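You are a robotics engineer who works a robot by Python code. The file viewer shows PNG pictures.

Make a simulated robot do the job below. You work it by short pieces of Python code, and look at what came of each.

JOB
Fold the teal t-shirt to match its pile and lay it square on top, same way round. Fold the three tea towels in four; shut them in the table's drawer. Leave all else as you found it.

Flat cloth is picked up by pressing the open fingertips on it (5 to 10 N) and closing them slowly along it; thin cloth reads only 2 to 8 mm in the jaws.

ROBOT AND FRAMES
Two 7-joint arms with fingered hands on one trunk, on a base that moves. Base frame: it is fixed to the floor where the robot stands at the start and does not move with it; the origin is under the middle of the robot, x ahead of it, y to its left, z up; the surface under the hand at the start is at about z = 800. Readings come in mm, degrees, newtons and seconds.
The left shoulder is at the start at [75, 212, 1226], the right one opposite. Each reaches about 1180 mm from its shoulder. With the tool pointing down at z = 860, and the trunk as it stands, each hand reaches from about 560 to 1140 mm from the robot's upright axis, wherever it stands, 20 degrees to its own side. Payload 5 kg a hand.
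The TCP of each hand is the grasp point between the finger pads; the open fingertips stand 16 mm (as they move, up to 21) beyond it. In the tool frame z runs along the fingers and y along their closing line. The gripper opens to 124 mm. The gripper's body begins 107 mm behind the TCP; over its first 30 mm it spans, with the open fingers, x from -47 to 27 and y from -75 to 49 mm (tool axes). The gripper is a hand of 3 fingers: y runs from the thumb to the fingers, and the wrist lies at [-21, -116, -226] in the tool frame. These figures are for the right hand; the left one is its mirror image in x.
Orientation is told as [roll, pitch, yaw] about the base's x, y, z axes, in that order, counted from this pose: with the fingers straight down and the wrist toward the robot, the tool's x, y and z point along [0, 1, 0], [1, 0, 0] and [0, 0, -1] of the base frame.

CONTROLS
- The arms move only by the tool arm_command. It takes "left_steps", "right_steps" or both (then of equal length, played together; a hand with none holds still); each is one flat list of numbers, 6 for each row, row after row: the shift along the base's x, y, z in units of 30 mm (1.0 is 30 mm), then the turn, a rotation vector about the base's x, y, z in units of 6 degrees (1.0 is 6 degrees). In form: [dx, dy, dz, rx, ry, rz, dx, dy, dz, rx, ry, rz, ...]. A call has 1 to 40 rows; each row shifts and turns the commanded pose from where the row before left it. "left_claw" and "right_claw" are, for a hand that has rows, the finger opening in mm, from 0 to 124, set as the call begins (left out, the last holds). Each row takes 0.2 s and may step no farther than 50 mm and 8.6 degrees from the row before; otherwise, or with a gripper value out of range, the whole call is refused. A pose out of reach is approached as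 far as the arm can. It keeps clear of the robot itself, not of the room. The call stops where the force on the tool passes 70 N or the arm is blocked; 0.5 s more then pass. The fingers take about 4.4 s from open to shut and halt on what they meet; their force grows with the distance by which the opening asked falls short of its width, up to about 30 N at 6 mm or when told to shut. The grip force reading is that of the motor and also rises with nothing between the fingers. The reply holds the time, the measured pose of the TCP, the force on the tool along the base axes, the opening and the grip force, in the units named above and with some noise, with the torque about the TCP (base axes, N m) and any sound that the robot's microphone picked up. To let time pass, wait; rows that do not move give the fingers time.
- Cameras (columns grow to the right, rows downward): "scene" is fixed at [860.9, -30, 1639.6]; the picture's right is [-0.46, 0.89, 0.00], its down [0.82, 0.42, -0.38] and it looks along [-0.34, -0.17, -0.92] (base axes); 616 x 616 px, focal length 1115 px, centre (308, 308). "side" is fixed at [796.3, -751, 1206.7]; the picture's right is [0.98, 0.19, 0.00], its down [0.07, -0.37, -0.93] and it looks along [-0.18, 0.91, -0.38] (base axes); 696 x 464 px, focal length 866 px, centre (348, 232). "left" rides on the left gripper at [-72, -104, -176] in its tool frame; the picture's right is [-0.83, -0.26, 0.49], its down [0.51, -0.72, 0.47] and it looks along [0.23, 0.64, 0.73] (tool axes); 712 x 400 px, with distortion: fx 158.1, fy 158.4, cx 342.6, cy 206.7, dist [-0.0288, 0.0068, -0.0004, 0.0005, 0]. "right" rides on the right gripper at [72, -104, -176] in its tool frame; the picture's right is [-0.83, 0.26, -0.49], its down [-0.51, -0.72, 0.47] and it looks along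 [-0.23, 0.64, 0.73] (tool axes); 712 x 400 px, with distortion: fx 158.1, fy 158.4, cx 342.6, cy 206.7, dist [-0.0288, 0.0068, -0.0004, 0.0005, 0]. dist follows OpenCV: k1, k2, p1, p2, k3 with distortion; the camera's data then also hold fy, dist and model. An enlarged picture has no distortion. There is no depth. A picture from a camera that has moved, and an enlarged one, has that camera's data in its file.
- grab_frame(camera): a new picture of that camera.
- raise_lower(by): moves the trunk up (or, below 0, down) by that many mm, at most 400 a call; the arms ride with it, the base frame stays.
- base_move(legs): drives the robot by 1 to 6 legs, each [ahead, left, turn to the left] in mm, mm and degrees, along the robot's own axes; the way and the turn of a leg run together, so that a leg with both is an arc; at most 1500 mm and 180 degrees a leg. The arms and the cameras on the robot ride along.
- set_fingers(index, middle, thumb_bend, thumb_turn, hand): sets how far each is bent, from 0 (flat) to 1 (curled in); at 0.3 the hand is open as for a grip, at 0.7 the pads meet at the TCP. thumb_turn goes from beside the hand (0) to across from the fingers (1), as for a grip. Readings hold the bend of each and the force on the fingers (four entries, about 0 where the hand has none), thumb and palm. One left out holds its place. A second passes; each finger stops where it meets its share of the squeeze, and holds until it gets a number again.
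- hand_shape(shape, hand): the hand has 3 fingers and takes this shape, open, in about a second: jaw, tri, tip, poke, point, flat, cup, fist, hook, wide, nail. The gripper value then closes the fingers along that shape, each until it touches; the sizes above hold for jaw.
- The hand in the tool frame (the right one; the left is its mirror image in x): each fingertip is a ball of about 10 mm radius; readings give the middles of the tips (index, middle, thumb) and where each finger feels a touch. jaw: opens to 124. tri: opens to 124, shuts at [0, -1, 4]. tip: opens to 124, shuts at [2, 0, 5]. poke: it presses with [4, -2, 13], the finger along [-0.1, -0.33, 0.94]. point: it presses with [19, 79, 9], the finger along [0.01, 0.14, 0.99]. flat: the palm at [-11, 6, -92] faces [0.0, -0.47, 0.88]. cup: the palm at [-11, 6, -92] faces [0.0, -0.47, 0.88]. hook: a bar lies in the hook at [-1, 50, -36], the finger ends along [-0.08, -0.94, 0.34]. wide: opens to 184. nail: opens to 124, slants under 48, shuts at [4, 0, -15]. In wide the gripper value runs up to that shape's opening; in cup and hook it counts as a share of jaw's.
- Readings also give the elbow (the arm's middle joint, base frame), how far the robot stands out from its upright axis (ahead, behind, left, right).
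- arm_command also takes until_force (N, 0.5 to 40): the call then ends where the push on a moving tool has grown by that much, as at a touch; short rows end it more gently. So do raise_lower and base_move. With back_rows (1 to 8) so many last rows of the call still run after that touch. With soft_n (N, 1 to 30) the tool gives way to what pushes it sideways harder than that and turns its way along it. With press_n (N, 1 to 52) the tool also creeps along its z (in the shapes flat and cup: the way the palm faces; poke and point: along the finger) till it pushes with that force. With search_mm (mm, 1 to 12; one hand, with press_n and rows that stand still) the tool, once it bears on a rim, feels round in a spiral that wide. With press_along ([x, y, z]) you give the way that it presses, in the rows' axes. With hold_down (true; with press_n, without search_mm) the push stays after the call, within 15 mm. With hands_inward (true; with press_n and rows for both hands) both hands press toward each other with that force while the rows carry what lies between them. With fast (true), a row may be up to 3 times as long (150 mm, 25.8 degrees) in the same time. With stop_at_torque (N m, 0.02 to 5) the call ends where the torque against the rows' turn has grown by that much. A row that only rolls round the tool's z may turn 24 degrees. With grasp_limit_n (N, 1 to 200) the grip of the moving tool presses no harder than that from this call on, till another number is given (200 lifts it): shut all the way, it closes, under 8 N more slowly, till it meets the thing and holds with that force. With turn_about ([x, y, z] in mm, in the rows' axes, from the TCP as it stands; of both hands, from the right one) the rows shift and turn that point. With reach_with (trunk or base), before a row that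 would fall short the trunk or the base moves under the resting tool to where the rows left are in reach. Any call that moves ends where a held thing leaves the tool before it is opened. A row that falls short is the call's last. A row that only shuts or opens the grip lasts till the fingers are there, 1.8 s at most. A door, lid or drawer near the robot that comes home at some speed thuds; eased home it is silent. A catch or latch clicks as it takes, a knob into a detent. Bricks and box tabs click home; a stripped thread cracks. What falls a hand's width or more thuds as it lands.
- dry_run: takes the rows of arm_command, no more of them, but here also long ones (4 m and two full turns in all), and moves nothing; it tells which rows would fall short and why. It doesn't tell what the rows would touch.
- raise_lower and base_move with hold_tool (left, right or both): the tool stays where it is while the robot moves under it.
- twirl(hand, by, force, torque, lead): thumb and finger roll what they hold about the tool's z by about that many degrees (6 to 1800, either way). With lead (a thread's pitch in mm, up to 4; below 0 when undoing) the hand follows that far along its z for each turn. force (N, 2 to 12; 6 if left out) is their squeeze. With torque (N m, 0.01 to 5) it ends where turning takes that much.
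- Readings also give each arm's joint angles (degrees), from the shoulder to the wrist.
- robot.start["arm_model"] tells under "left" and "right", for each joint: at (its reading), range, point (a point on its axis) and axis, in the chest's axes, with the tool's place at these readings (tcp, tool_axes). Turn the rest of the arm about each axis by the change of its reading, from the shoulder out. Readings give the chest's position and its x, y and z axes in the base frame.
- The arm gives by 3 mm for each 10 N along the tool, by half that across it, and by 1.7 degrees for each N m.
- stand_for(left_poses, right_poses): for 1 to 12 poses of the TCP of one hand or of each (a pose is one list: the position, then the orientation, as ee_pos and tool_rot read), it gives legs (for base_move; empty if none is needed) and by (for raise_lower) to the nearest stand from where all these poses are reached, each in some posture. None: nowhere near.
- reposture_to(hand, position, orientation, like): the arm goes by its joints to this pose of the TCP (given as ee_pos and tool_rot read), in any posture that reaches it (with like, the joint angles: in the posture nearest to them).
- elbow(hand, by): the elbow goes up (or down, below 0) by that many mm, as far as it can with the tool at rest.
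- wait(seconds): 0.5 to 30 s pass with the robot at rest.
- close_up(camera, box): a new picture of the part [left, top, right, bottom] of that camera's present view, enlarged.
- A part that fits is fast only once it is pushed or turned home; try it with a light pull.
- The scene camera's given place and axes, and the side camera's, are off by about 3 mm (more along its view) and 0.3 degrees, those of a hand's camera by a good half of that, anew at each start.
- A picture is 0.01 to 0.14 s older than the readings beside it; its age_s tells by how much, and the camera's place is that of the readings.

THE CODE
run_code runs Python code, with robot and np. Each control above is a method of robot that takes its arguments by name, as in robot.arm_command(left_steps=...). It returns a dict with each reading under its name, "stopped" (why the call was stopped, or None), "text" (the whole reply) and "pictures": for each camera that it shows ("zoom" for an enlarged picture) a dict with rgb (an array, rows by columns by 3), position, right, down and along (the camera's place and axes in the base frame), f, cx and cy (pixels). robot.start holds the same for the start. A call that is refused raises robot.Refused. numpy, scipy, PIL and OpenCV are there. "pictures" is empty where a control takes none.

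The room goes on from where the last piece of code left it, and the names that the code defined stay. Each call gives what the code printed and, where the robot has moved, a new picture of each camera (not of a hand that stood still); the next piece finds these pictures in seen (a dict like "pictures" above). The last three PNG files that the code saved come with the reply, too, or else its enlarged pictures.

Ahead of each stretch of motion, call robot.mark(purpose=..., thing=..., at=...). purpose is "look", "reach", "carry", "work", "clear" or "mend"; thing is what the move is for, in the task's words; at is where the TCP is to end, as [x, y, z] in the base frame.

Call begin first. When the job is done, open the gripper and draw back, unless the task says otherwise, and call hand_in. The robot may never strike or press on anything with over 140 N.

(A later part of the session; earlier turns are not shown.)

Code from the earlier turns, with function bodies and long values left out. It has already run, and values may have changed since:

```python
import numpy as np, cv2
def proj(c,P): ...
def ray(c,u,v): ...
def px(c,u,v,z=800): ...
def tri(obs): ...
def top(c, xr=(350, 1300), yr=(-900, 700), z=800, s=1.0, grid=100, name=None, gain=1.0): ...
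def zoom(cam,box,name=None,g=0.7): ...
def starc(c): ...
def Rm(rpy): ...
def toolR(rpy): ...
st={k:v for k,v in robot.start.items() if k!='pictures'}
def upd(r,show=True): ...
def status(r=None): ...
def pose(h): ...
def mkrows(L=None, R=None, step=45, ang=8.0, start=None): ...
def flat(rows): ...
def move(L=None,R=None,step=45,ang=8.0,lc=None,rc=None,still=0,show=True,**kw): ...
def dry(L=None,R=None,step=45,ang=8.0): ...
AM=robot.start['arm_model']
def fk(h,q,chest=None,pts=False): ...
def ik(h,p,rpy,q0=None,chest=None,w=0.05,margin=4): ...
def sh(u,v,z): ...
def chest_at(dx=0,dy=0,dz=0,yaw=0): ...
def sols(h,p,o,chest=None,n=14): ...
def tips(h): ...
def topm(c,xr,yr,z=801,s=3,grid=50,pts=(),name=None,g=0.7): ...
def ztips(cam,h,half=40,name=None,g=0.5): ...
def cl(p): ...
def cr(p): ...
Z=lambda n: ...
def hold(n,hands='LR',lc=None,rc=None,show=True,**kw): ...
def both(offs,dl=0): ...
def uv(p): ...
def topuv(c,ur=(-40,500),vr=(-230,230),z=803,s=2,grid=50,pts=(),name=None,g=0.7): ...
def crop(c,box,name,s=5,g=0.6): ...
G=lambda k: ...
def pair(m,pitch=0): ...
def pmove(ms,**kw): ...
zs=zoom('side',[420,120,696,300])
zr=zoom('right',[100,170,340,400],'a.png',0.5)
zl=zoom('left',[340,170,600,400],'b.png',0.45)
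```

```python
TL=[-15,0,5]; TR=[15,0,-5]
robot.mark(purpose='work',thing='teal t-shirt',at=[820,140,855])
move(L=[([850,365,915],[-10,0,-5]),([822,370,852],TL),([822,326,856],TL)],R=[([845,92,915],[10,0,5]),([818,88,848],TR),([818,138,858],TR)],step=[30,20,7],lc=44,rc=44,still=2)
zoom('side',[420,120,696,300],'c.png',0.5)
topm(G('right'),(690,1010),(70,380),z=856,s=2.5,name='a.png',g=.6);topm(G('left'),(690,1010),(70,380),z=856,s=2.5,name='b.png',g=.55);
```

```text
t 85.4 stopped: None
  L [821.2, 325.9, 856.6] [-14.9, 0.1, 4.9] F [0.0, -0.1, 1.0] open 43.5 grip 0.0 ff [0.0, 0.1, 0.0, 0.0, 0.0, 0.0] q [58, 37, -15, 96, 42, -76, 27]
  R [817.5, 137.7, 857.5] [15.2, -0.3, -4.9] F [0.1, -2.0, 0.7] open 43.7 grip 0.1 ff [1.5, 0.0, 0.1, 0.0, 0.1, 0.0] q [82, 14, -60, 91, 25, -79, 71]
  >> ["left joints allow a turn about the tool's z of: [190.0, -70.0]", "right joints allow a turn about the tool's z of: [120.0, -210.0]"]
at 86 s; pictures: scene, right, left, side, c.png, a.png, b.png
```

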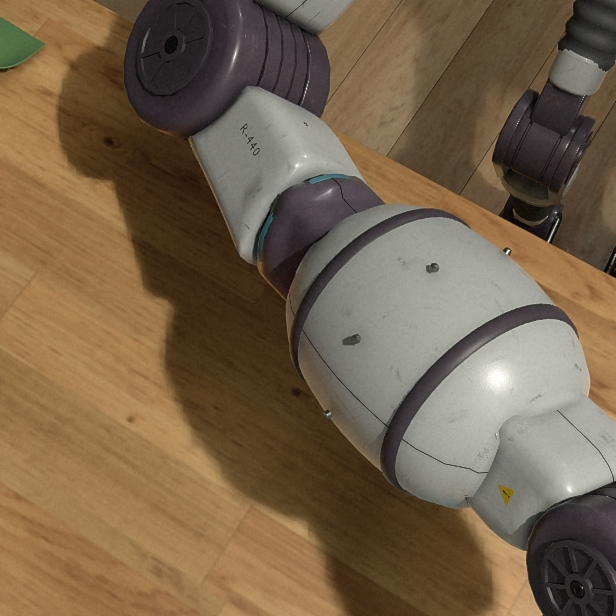

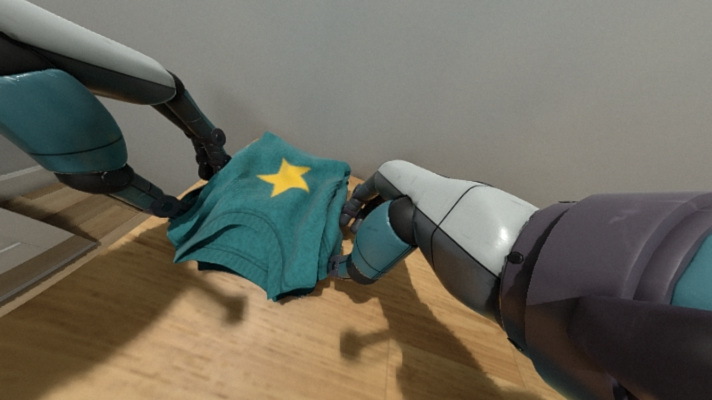

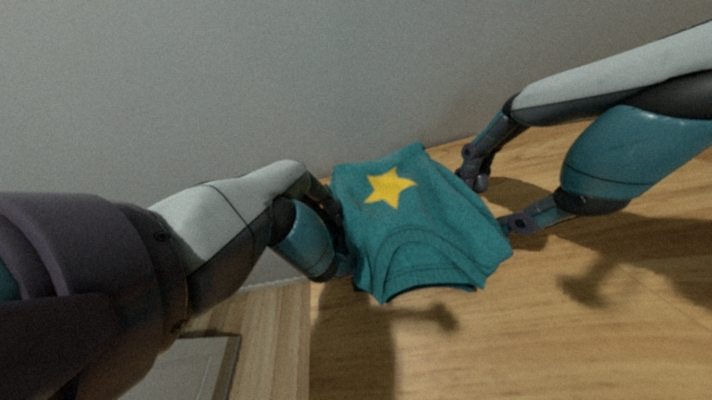

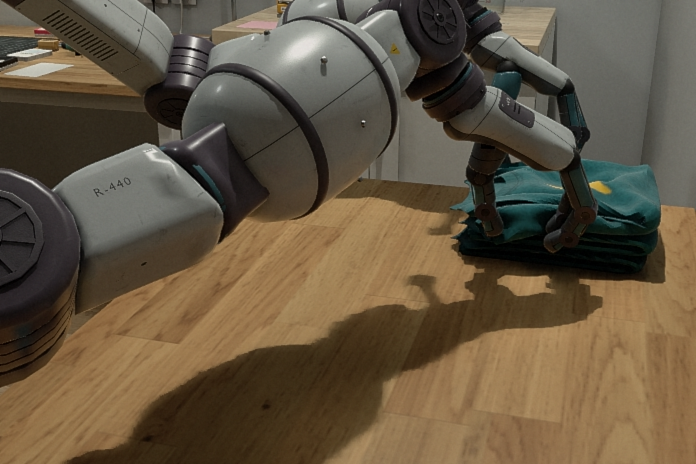

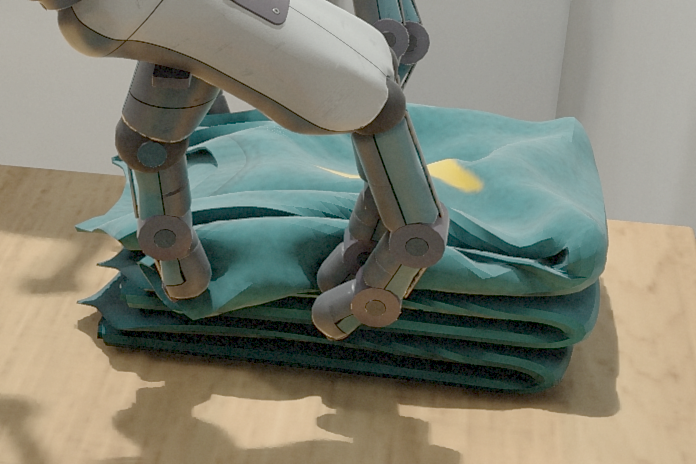

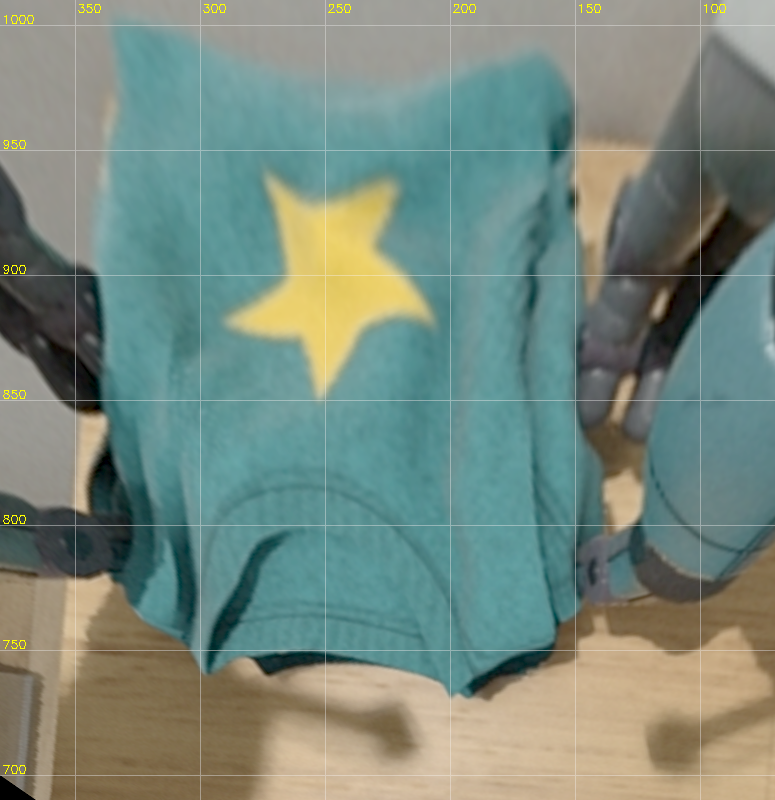

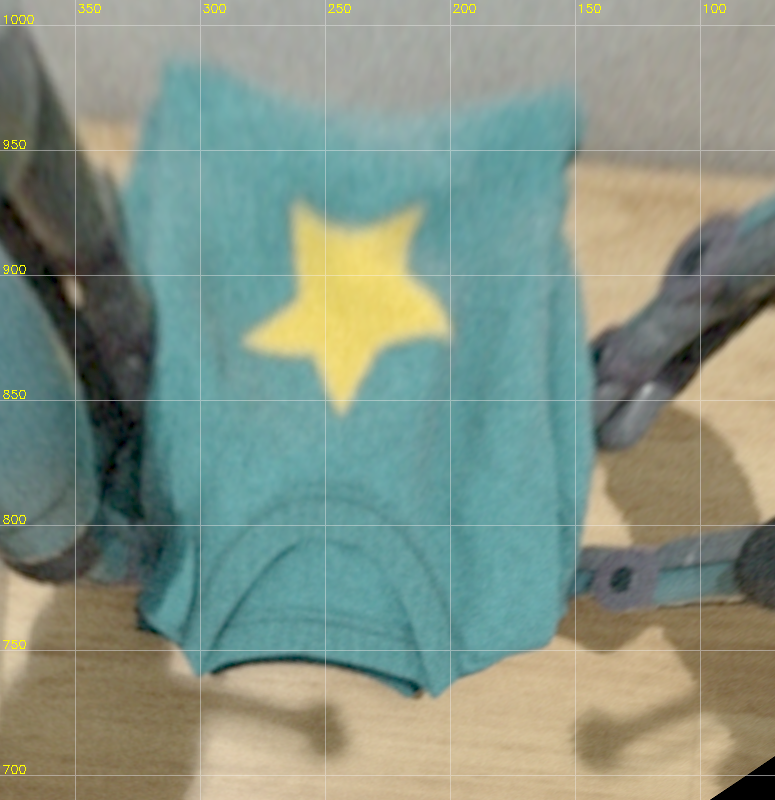

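```python
robot.mark(purpose='clear',thing='teal t-shirt',at=[800,90,960])
move(L=[([822,358,858],TL),([810,365,960],[-10,0,-5])],R=[([818,108,858],TR),([800,95,960],[10,0,5])],step=[10,30])
zoom('side',[420,120,696,300],'c.png',0.5)
topm(G('right'),(690,1010),(70,380),z=860,s=2.5,name='a.png',g=.6);topm(G('left'),(690,1010),(70,380),z=860,s=2.5,name='b.png',g=.55);
```

```text
t 88.6 stopped: None
  L [809.7, 364.5, 959.3] [-10.1, 0.0, -5.0] F [0.2, -0.7, 0.2] open 44.0 grip 0.1 ff [0.0, 0.0, 0.1, 0.1, 0.1, 0.0] q [66, 42, -14, 97, 52, -84, 16]
  R [799.7, 95.6, 959.3] [9.9, 0.3, 5.2] F [0.1, -0.2, 0.2] open 43.7 grip 0.1 ff [0.1, 0.1, 0.1, 0.0, 0.0, 0.1] q [90, 19, -58, 97, 37, -86, 59]
  >> ["left joints allow a turn about the tool's z of: [180.0, -160.0]", "right joints allow a turn about the tool's z of: [120.0, -210.0]"]
at 89 s; pictures: scene, right, left, side, c.png, a.png, b.png
```

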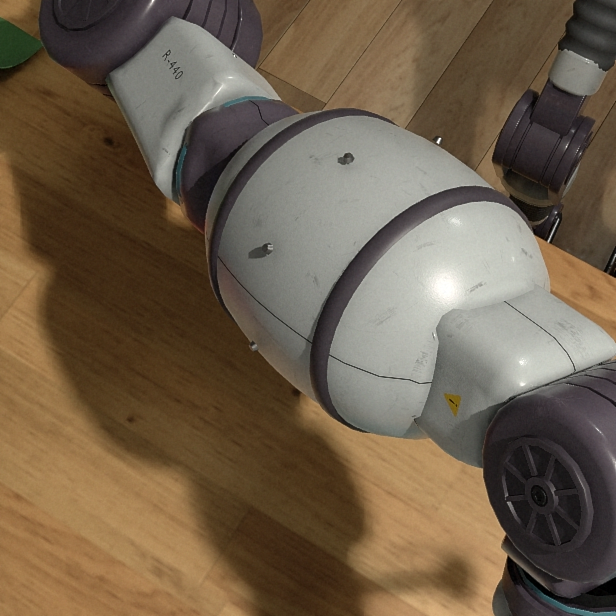

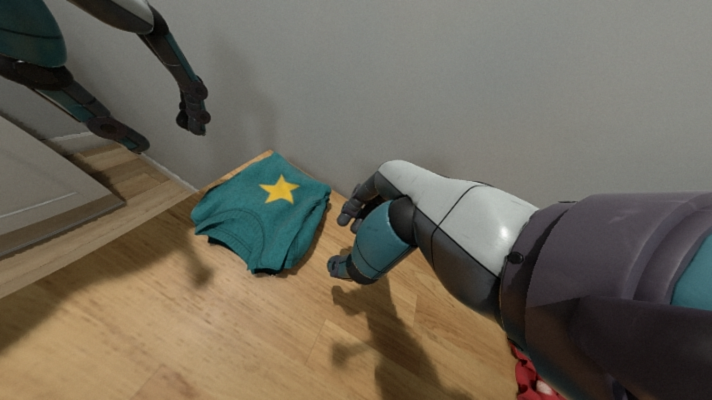

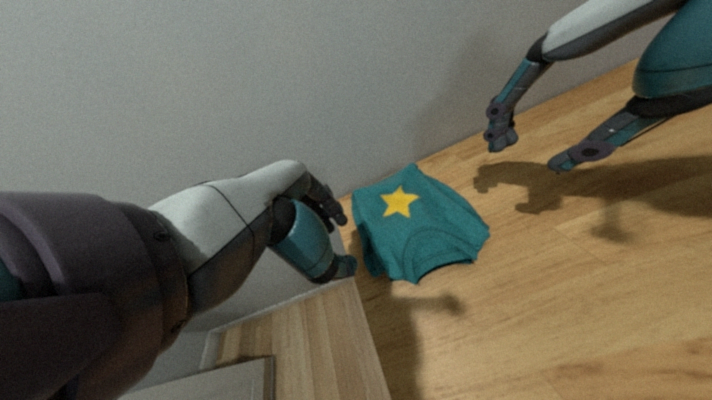

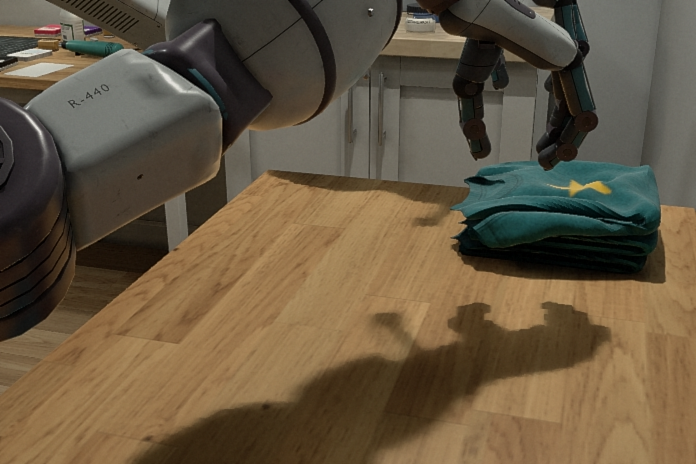

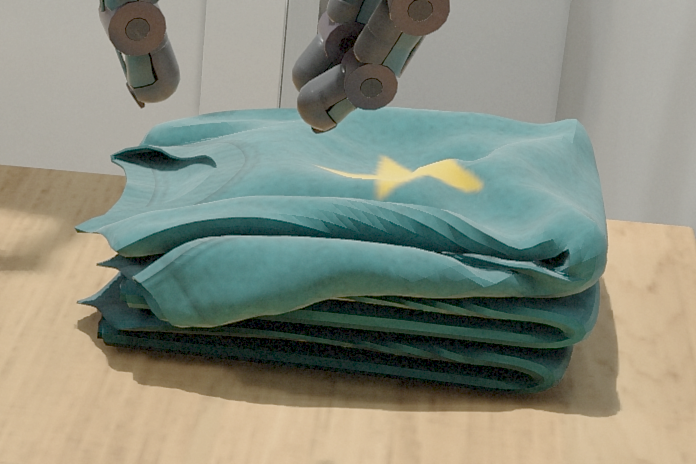

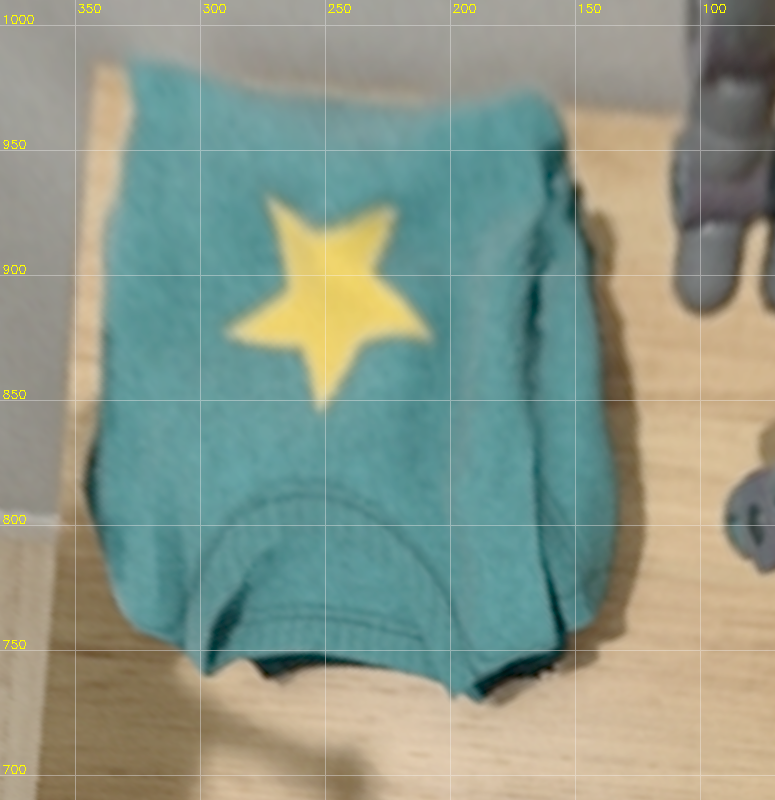

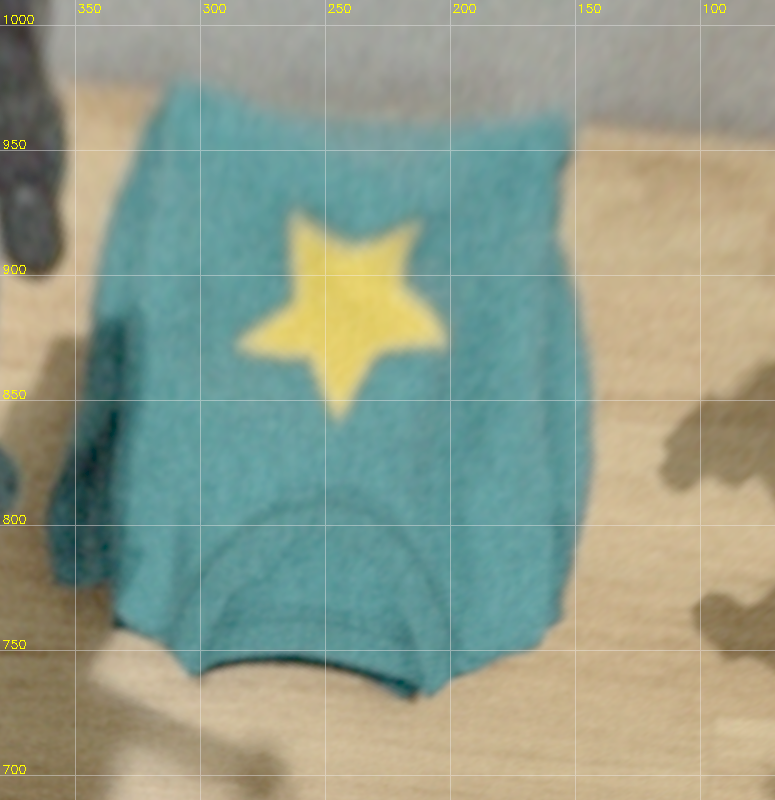

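```python
robot.mark(purpose='mend',thing='teal t-shirt',at=[945,297,864])
RL=Rm([0,-7,0])*Rm([0,0,-26.5]); RR=Rm([0,-7,0])*Rm([0,0,23.5])
move(L=[([925,303,925],RL),([944,298,895],RL),([944,298,866],RL)],R=[([922,172,930],RR),([941,179,900],RR),([941,179,871],RR)],step=[30,15,10],lc=44,rc=44,still=1)
zoom('side',[480,120,696,300],'c.png',0.5)
```

```text
t 92.1 stopped: None
  L [944.8, 298.4, 865.4] [3.4, -6.3, -26.6] F [0.0, -0.4, 0.8] open 44.0 grip 0.1 ff [0.0, 0.0, 0.1, 0.0, 0.0, 0.1] q [75, 31, -26, 74, 49, -66, -15]
  R [941.0, 178.9, 871.9] [-2.7, -6.4, 23.3] F [0.1, 0.0, 2.0] open 44.3 grip 0.1 ff [0.1, 0.0, 0.0, 0.0, 0.0, 0.0] q [95, 4, -67, 63, 35, -60, 33]
  >> ["left joints allow a turn about the tool's z of: [70.0, -60.0]", "right joints allow a turn about the tool's z of: [80.0, -70.0]"]
at 92 s; pictures: scene, right, left, side, c.png
```

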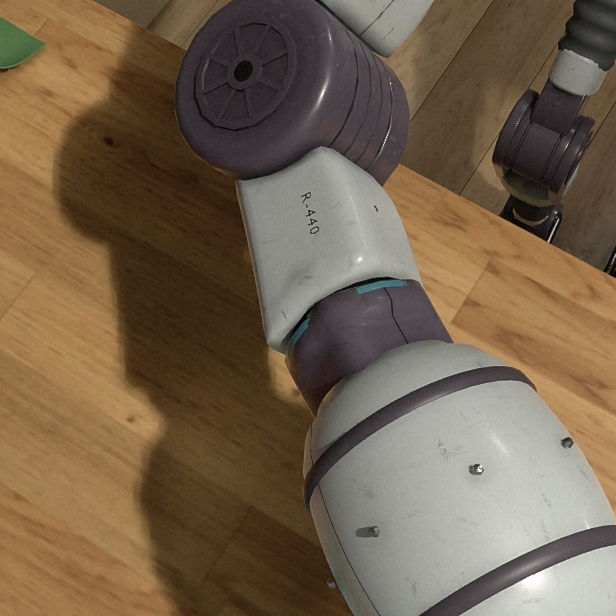

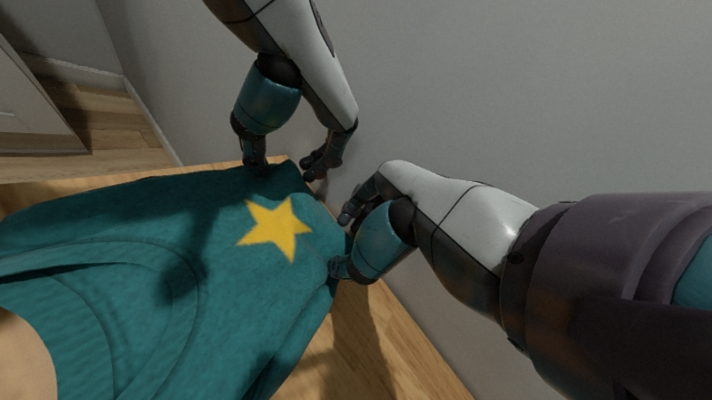

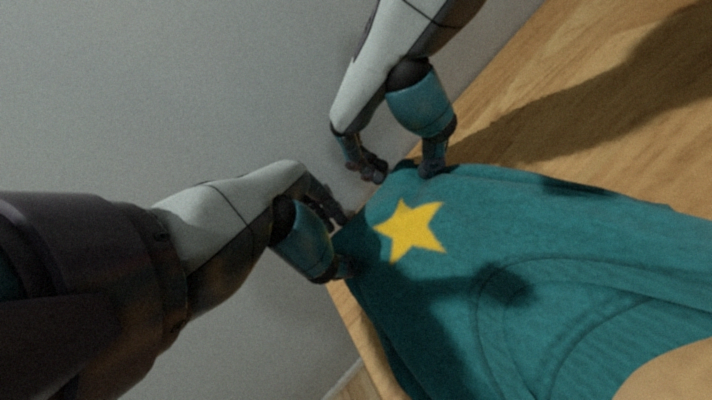

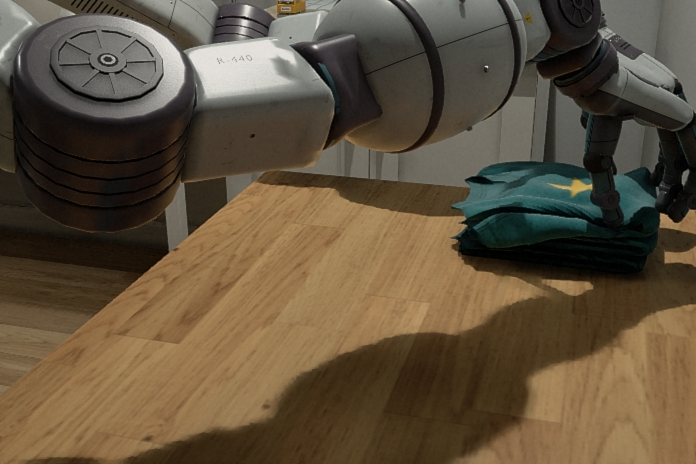

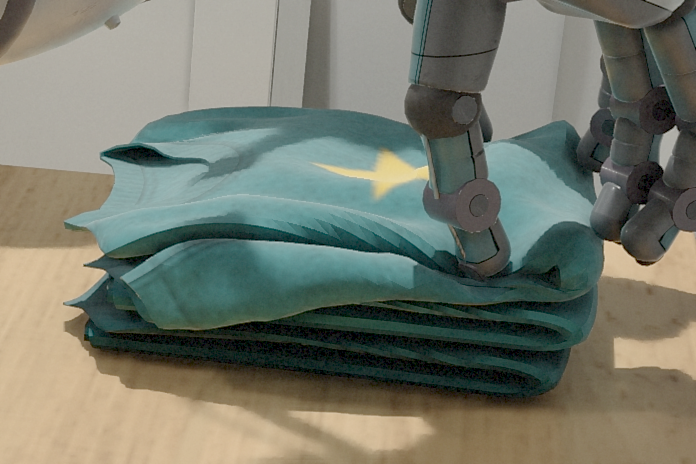

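```python
move(L=[([938,298,864],RL)],R=[([935,179,870],RR)],step=0.8,lc=0,rc=0,still=2)
pL0,pR0=pose('left')[0],pose('right')[0]
move(L=[(pL0+[-8,0,30],RL),(pL0+[-110,0,150],RL)],R=[(pR0+[-8,0,30],RR),(pR0+[-110,0,150],RR)],step=[10,22])
zoom('side',[380,40,696,300],'c.png',0.5)
```

```text
t 94.7 stopped: None
  L [937.9, 298.0, 865.3] [3.4, -6.4, -26.6] F [0.8, -1.0, 2.4] open 0.0 grip 29.5 ff [0.0, 0.1, 0.0, 0.0, 0.1, 0.1] q [74, 31, -26, 75, 49, -66, -14]
  R [935.2, 179.0, 870.8] [-2.7, -6.5, 23.8] F [0.7, 1.2, 2.6] open 0.0 grip 29.7 ff [0.0, 0.0, 0.0, 0.0, 0.0, 0.0] q [94, 5, -67, 64, 35, -61, 33]
  >> ["left joints allow a turn about the tool's z of: [80.0, -60.0]", "right joints allow a turn about the tool's z of: [90.0, -70.0]"]
t 98.4 stopped: None
  L [827.3, 298.0, 1014.9] [2.9, -6.1, -26.9] F [0.1, -1.2, 0.1] open 0.0 grip 29.5 ff [0.1, 0.0, 0.1, 0.0, 0.1, 0.0] q [73, 40, -21, 99, 54, -82, -1]
  R [825.0, 179.1, 1019.4] [-2.7, -6.5, 23.8] F [-0.2, 0.8, -0.2] open 0.0 grip 30.5 ff [0.0, 0.0, 0.0, 0.1, 0.0, 0.0] q [99, 11, -64, 89, 37, -81, 42]
  >> ["left joints allow a turn about the tool's z of: [170.0, -70.0]", "right joints allow a turn about the tool's z of: [140.0, -140.0]"]
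at 99 s; pictures: scene, right, left, side, c.png
```

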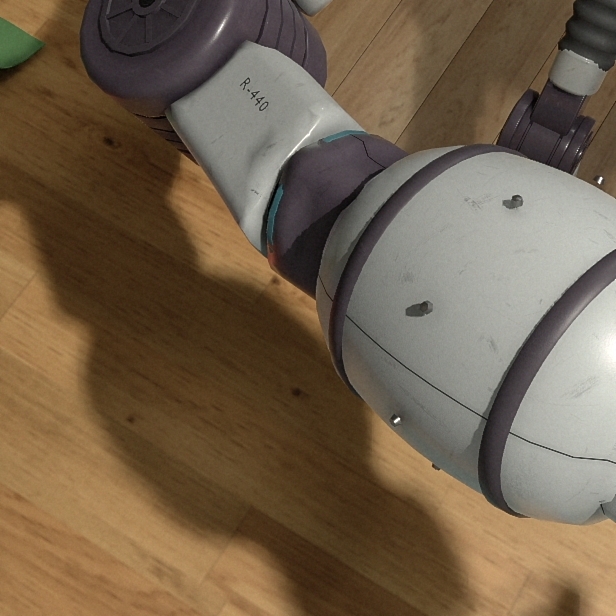

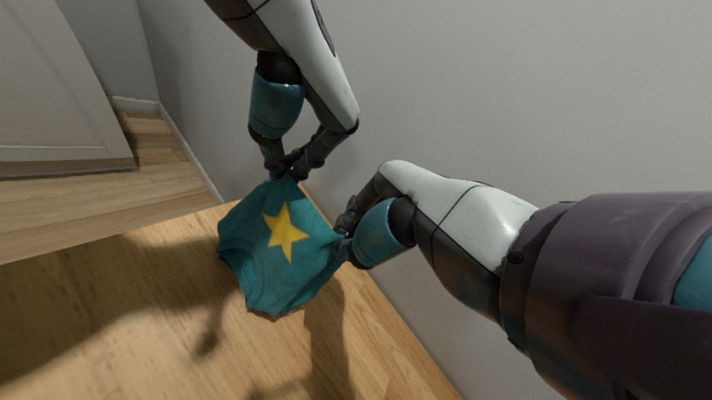

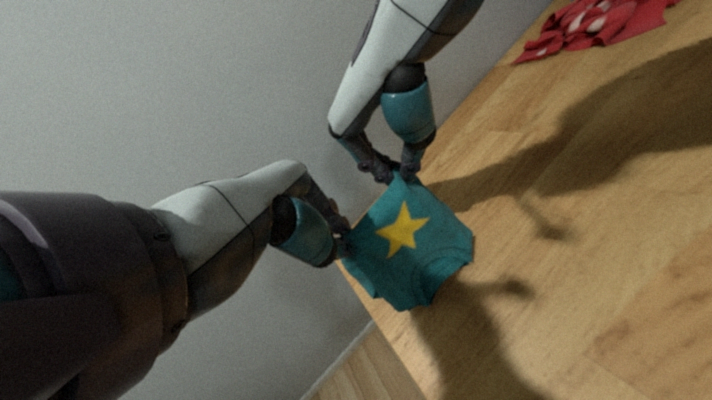

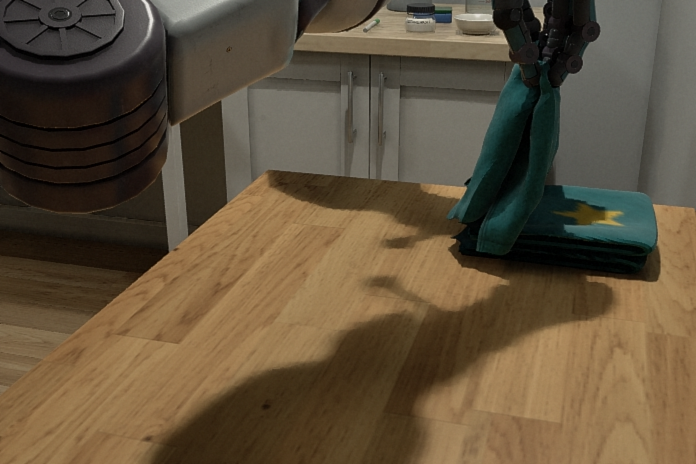

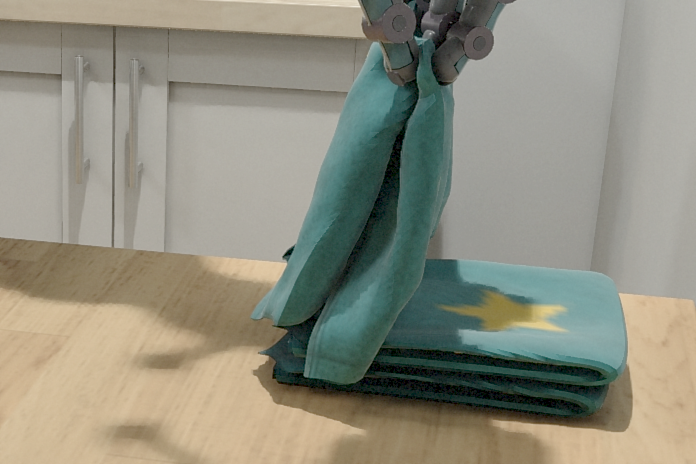

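```python
pL1,pR1=pose('left')[0],pose('right')[0]; dL=(pL1-pR1)/2; print(dL)
robot.mark(purpose='mend',thing='teal t-shirt',at=[695,0,835])
pmove([[800,235,1085,-7],[850,60,1085,-7],[925,-60,1050,-7],[920,-60,1032,-7],[855,-60,1000,-3],[790,-60,935,0]],step=[25,32,30,12,16,16])
zoom('side',[330,140,696,420],'c.png',0.5)
```

```text
[ 1.15 59.45 -2.25]
t 104.6 stopped: None
  L [791.0, -0.3, 933.2] [0.2, 0.1, -26.6] F [0.1, -1.7, 0.3] open 0.0 grip 29.9 ff [0.1, 0.0, 0.0, 0.0, 0.0, 0.1] q [76, 20, -40, 101, 36, -88, 20]
  R [788.5, -119.6, 936.5] [0.0, -0.2, 23.2] F [0.0, 1.2, -0.2] open 0.0 grip 29.8 ff [0.1, 0.1, 0.0, 0.0, 0.0, 0.1] q [86, 41, -54, 105, 51, -75, 29]
  >> ["left joints allow a turn about the tool's z of: [190.0, -60.0]", "right joints allow a turn about the tool's z of: [140.0, -190.0]"]
at 105 s; pictures: scene, right, left, side, c.png
```

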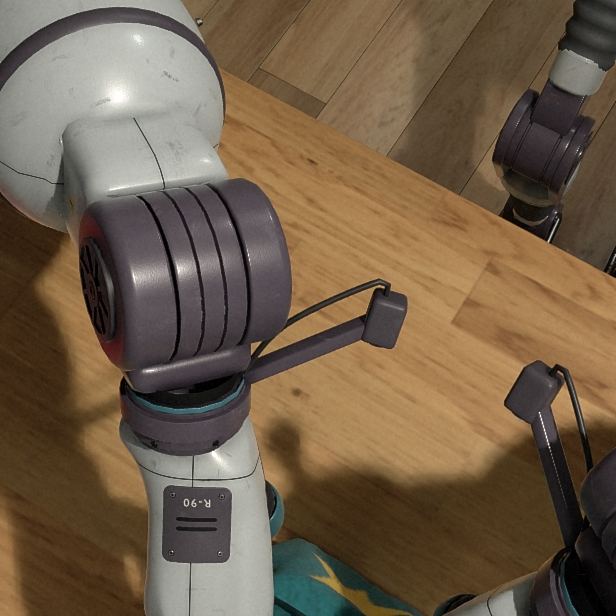

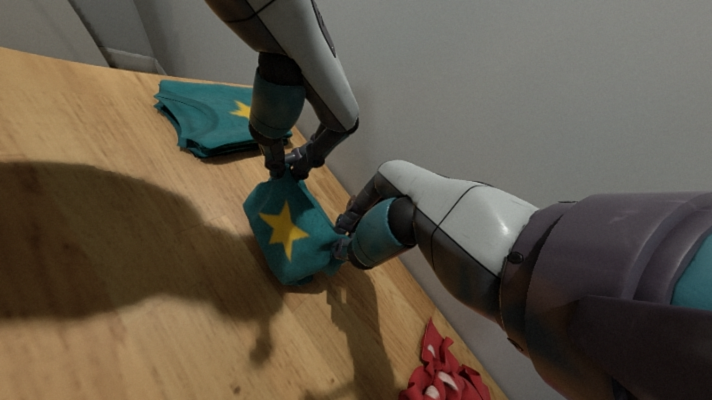

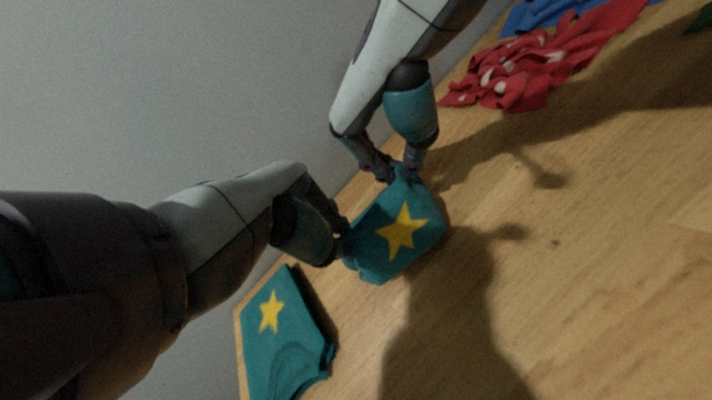

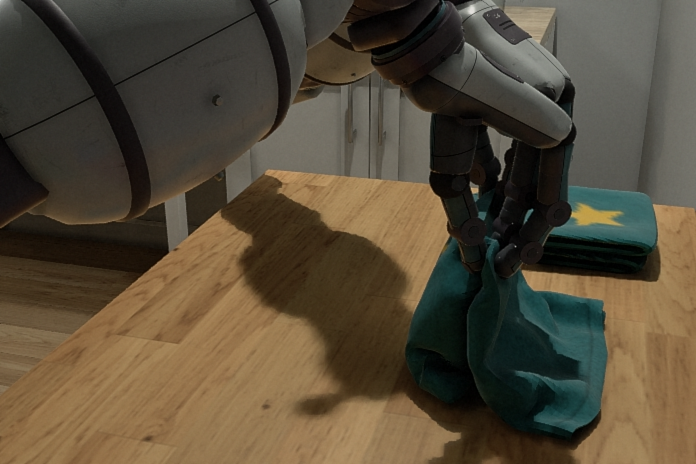

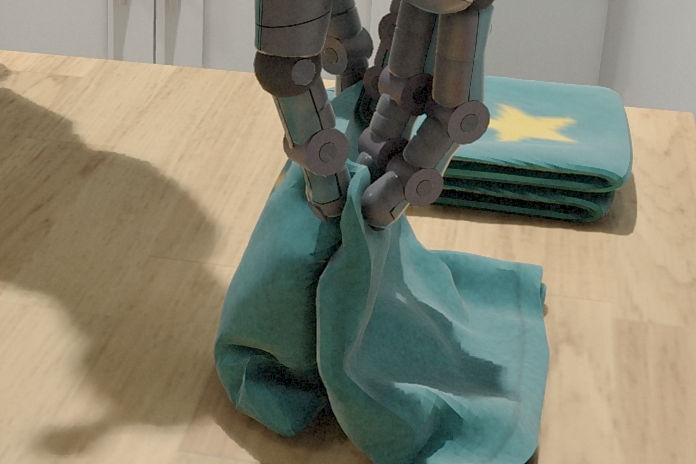

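```python
pmove([[725,-60,895],[690,-60,850]],step=[15,12])
zoom('side',[280,230,696,464],'c.png',0.5)
```

```text
t 108.1 stopped: None
  L [691.7, -0.5, 847.4] [0.1, 0.0, -26.6] F [0.3, -1.3, 0.8] open 0.0 grip 30.3 ff [0.0, 0.1, 0.1, 0.0, 0.1, 0.0] q [64, 24, -42, 114, 30, -86, 26]
  R [689.1, -119.4, 853.3] [-0.1, 0.2, 23.7] F [0.2, 1.1, 0.1] open 0.0 grip 29.8 ff [0.0, 0.0, 0.0, 0.1, 0.0, 0.0] q [76, 47, -57, 118, 43, -72, 37]
  >> ["left joints allow a turn about the tool's z of: [210.0, -60.0]", "right joints allow a turn about the tool's z of: [120.0, -210.0]"]
at 108 s; pictures: scene, right, left, side, c.png
```

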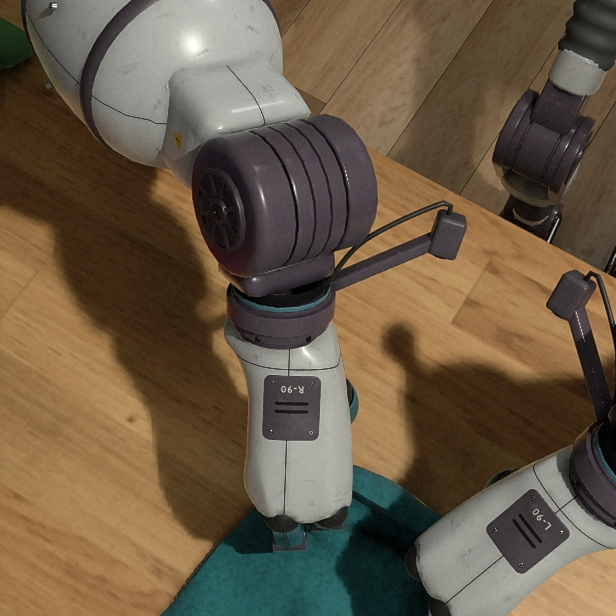

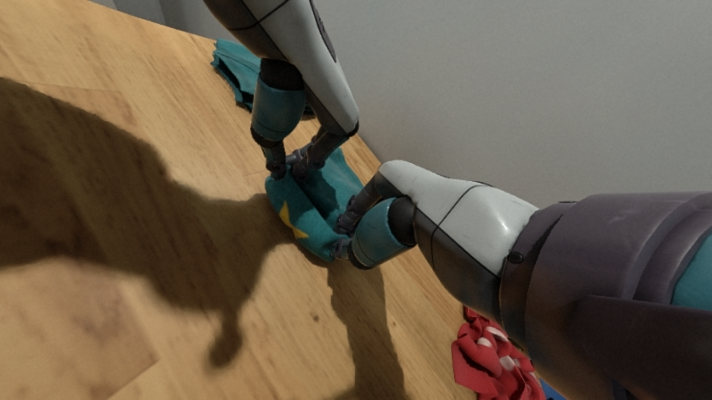

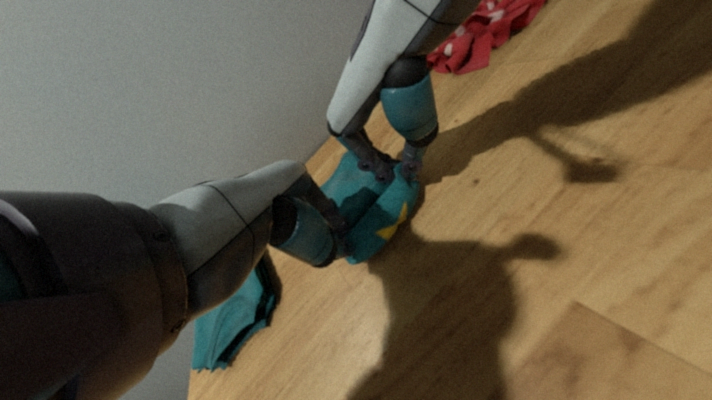

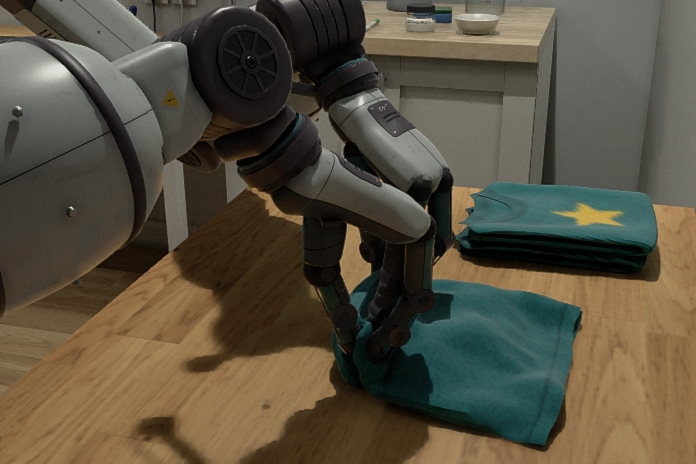

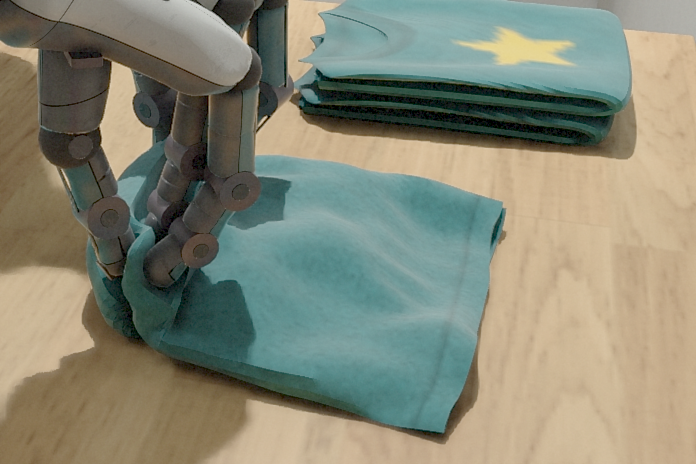

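```python
pmove([[674,-60,846]],step=3,lc=32,rc=32,show=False)
move(L=[(pose('left')[0]+[-5,0,50],None),([800,70,905],[0,0,-75])],R=[(pose('right')[0]+[-5,0,50],None),([800,-190,905],[0,0,75])],step=[18,30],ang=7,lc=36,rc=36)
topm(G('right'),(600,950),(-240,120),z=810,s=2.2,name='a.png',g=.6);topm(G('left'),(600,950),(-240,120),z=810,s=2.2,name='b.png',g=.55);
```

```text
>> ["left joints allow a turn about the tool's z of: [220.0, -50.0]", "right joints allow a turn about the tool's z of: [60.0, -210.0]"]
t 112.7 stopped: None
  L [799.9, 69.4, 904.7] [-0.3, -0.2, -75.1] F [0.2, -0.3, 0.5] open 36.7 grip 0.0 ff [0.0, 0.1, 0.0, 0.1, 0.0, 0.0] q [80, 26, -38, 86, 73, -84, -36]
  R [800.3, -189.7, 905.3] [0.1, -0.3, 74.9] F [-0.2, 0.1, 0.0] open 35.1 grip 0.1 ff [0.1, 0.1, 0.0, 0.1, 0.0, 0.1] q [88, 43, -54, 85, 92, -74, -43]
  >> ["left joints allow a turn about the tool's z of: [140.0, -110.0]", "right joints allow a turn about the tool's z of: [200.0, -130.0]"]
at 113 s; pictures: scene, right, left, side, a.png, b.png
```

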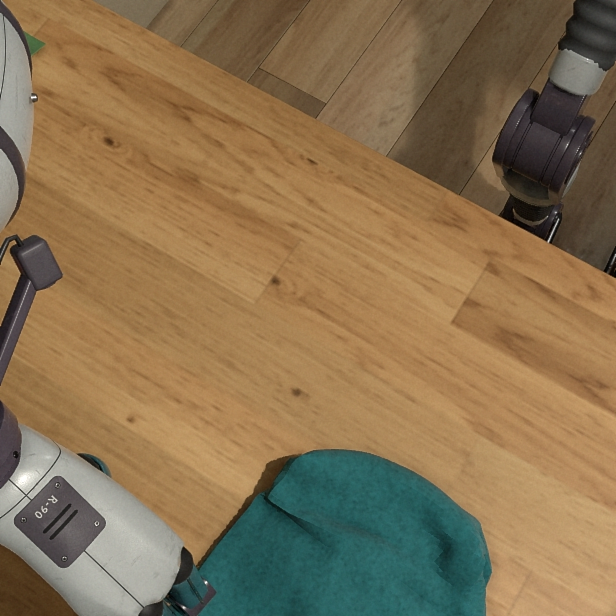

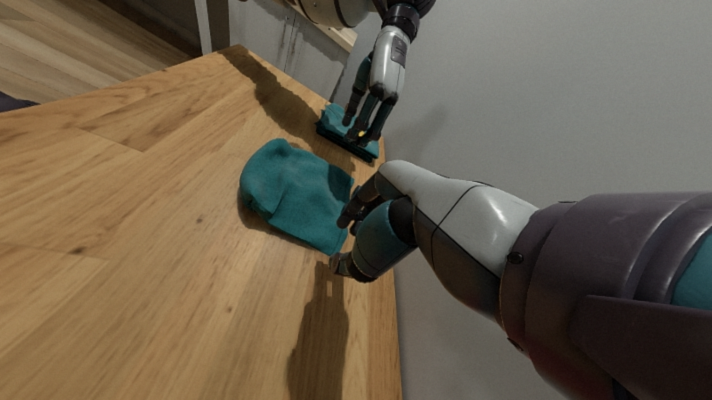

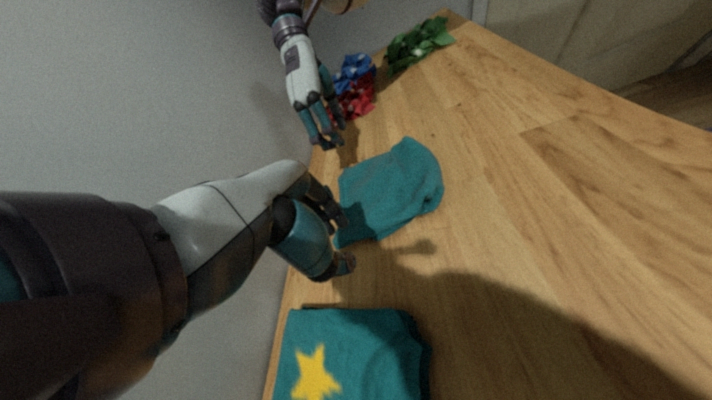

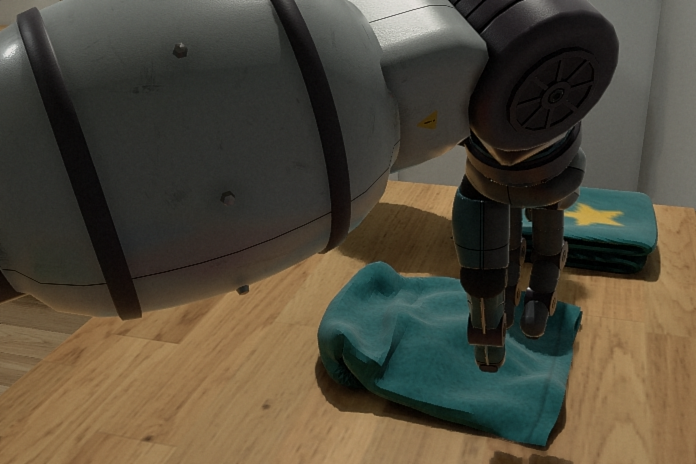

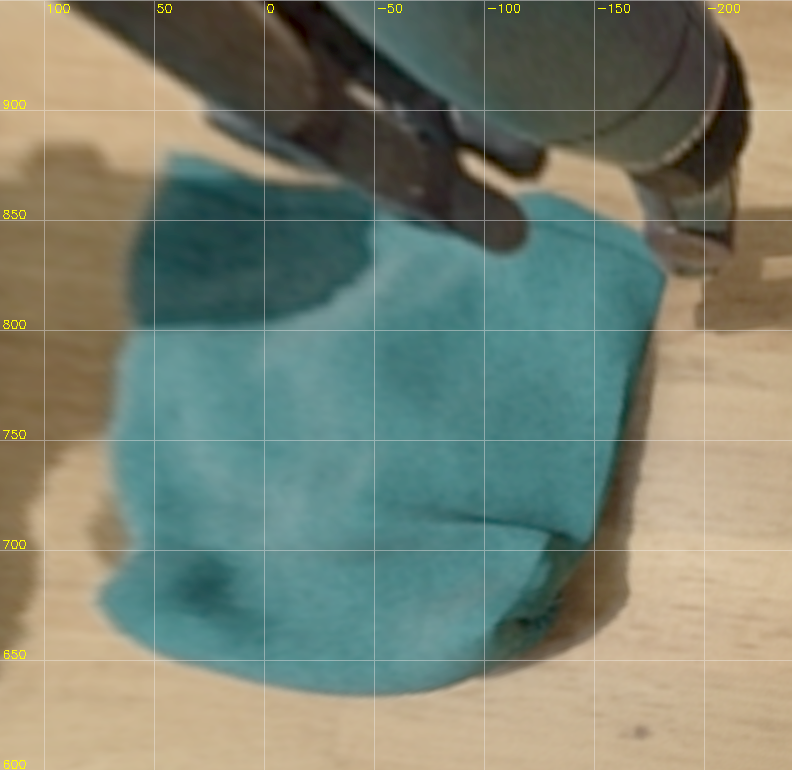

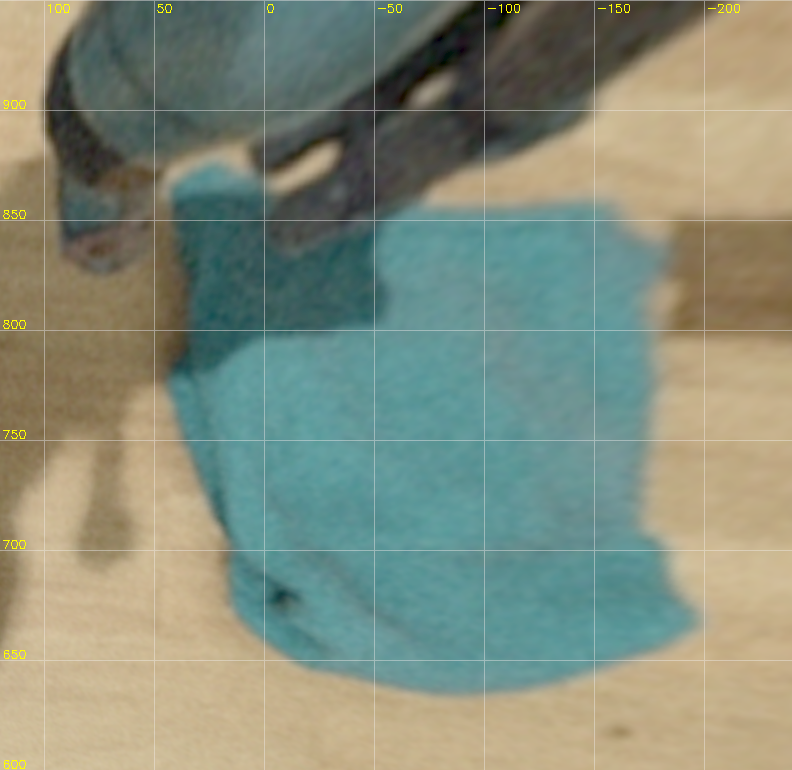

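```python
zoom('side',[400,330,600,464],'a.png',0.45); zoom('right',[225,160,375,270],'b.png',0.5); zoom('left',[315,150,465,260],'c.png',0.45);
```

```text
at 113 s; pictures: a.png, b.png, c.png
```

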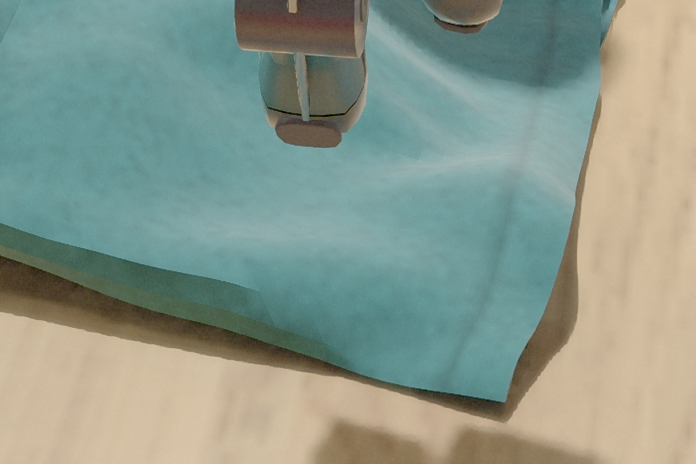

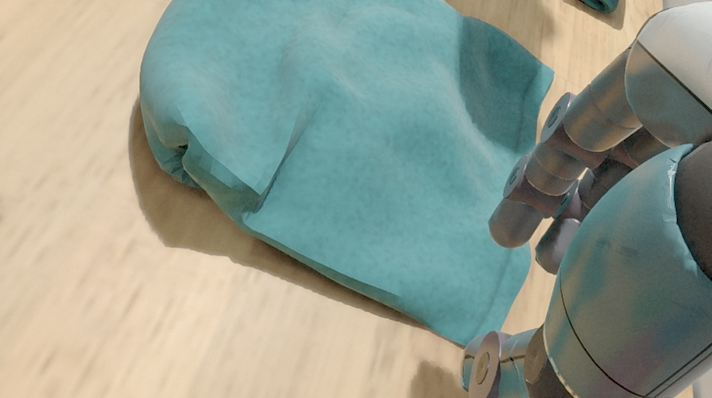

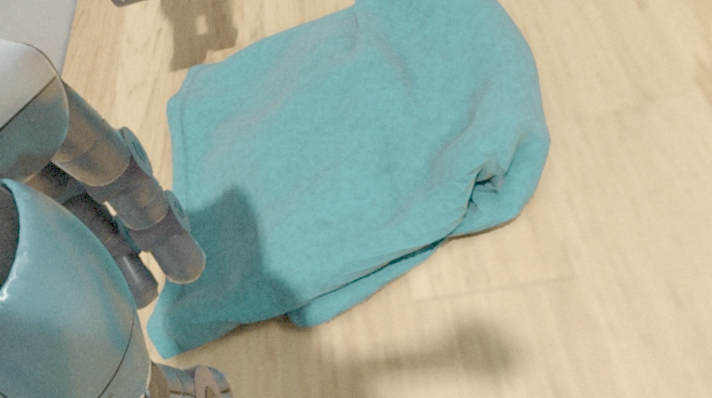

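```python
def chk(h,ps,chest):
    q=np.array(st[h+'_joint angles'],float); lo,hi=np.array(AM[h]['range']).T
    for p,o in ps:
        q,e=ik(h,np.array(p,float),o,q,chest,w=0.05,margin=2); P=fk(h,q,chest,True)[2]
        print(' ',h,np.round(p).tolist(),q.round().astype(int).tolist(),'err',round(e,1),'elbow',P[3].round().tolist())
for dx in (0,-90):
    print(dx); ch=chest_at(dx=dx)
    chk('left',[([856,20,816],[0,0,-25]),([945,20,830],[0,-12,-25]),([740,30,1040],[0,0,-25]),([480,35,825],[0,0,-25])],ch)
    chk('right',[([822,-158,821],[0,0,10]),([930,-160,830],[0,-12,15]),([740,-150,1040],[0,0,20]),([470,-150,825],[0,0,20])],ch)
```

```text
0
  left [856, 20, 816] [71, 16, -37, 86, 31, -76, 12] err 0.1 elbow [412.0, 324.0, 903.0]
  left [945, 20, 830] [74, 14, -35, 76, 30, -59, 6] err 0.0 elbow [429.0, 308.0, 918.0]
  left [740, 30, 1040] [80, 20, -33, 111, 40, -102, 24] err 0.0 elbow [450.0, 360.0, 966.0]
  left [480, 35, 825] [45, 34, -44, 142, 19, -93, 36] err 0.1 elbow [220.0, 457.0, 840.0]
  right [822, -158, 821] [72, 35, -45, 97, 35, -74, 32] err 0.1 elbow [372.0, -466.0, 948.0]
  right [930, -160, 830] [75, 31, -44, 84, 35, -56, 22] err 0.0 elbow [401.0, -438.0, 956.0]
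  right [740, -150, 1040] [85, 42, -41, 114, 54, -90, 31] err 0.0 elbow [402.0, -511.0, 1043.0]
  right [470, -150, 825] [53, 60, -49, 142, 35, -75, 48] err 19.5 elbow [208.0, -611.0, 996.0]
-90
  left [856, 20, 816] [81, 12, -40, 67, 35, -67, 6] err 0.1 elbow [376.0, 292.0, 959.0]
  left [945, 20, 830] [85, 9, -38, 53, 37, -50, -2] err 0.0 elbow [397.0, 264.0, 986.0]
  left [740, 30, 1040] [87, 20, -38, 96, 42, -93, 20] err 0.0 elbow [389.0, 356.0, 1011.0]
  left [480, 35, 825] [54, 34, -44, 131, 26, -88, 34] err 0.1 elbow [188.0, 455.0, 866.0]
  right [822, -158, 821] [81, 30, -50, 80, 39, -67, 27] err 0.1 elbow [338.0, -428.0, 983.0]
  right [930, -160, 830] [85, 25, -49, 63, 41, -48, 14] err 0.0 elbow [370.0, -386.0, 999.0]
  right [740, -150, 1040] [92, 38, -47, 99, 55, -84, 25] err 0.0 elbow [349.0, -485.0, 1074.0]
  right [470, -150, 825] [61, 57, -52, 135, 34, -73, 47] err 0.1 elbow [158.0, -595.0, 995.0]
at 113 s; pictures: none, as the robot has not moved
```

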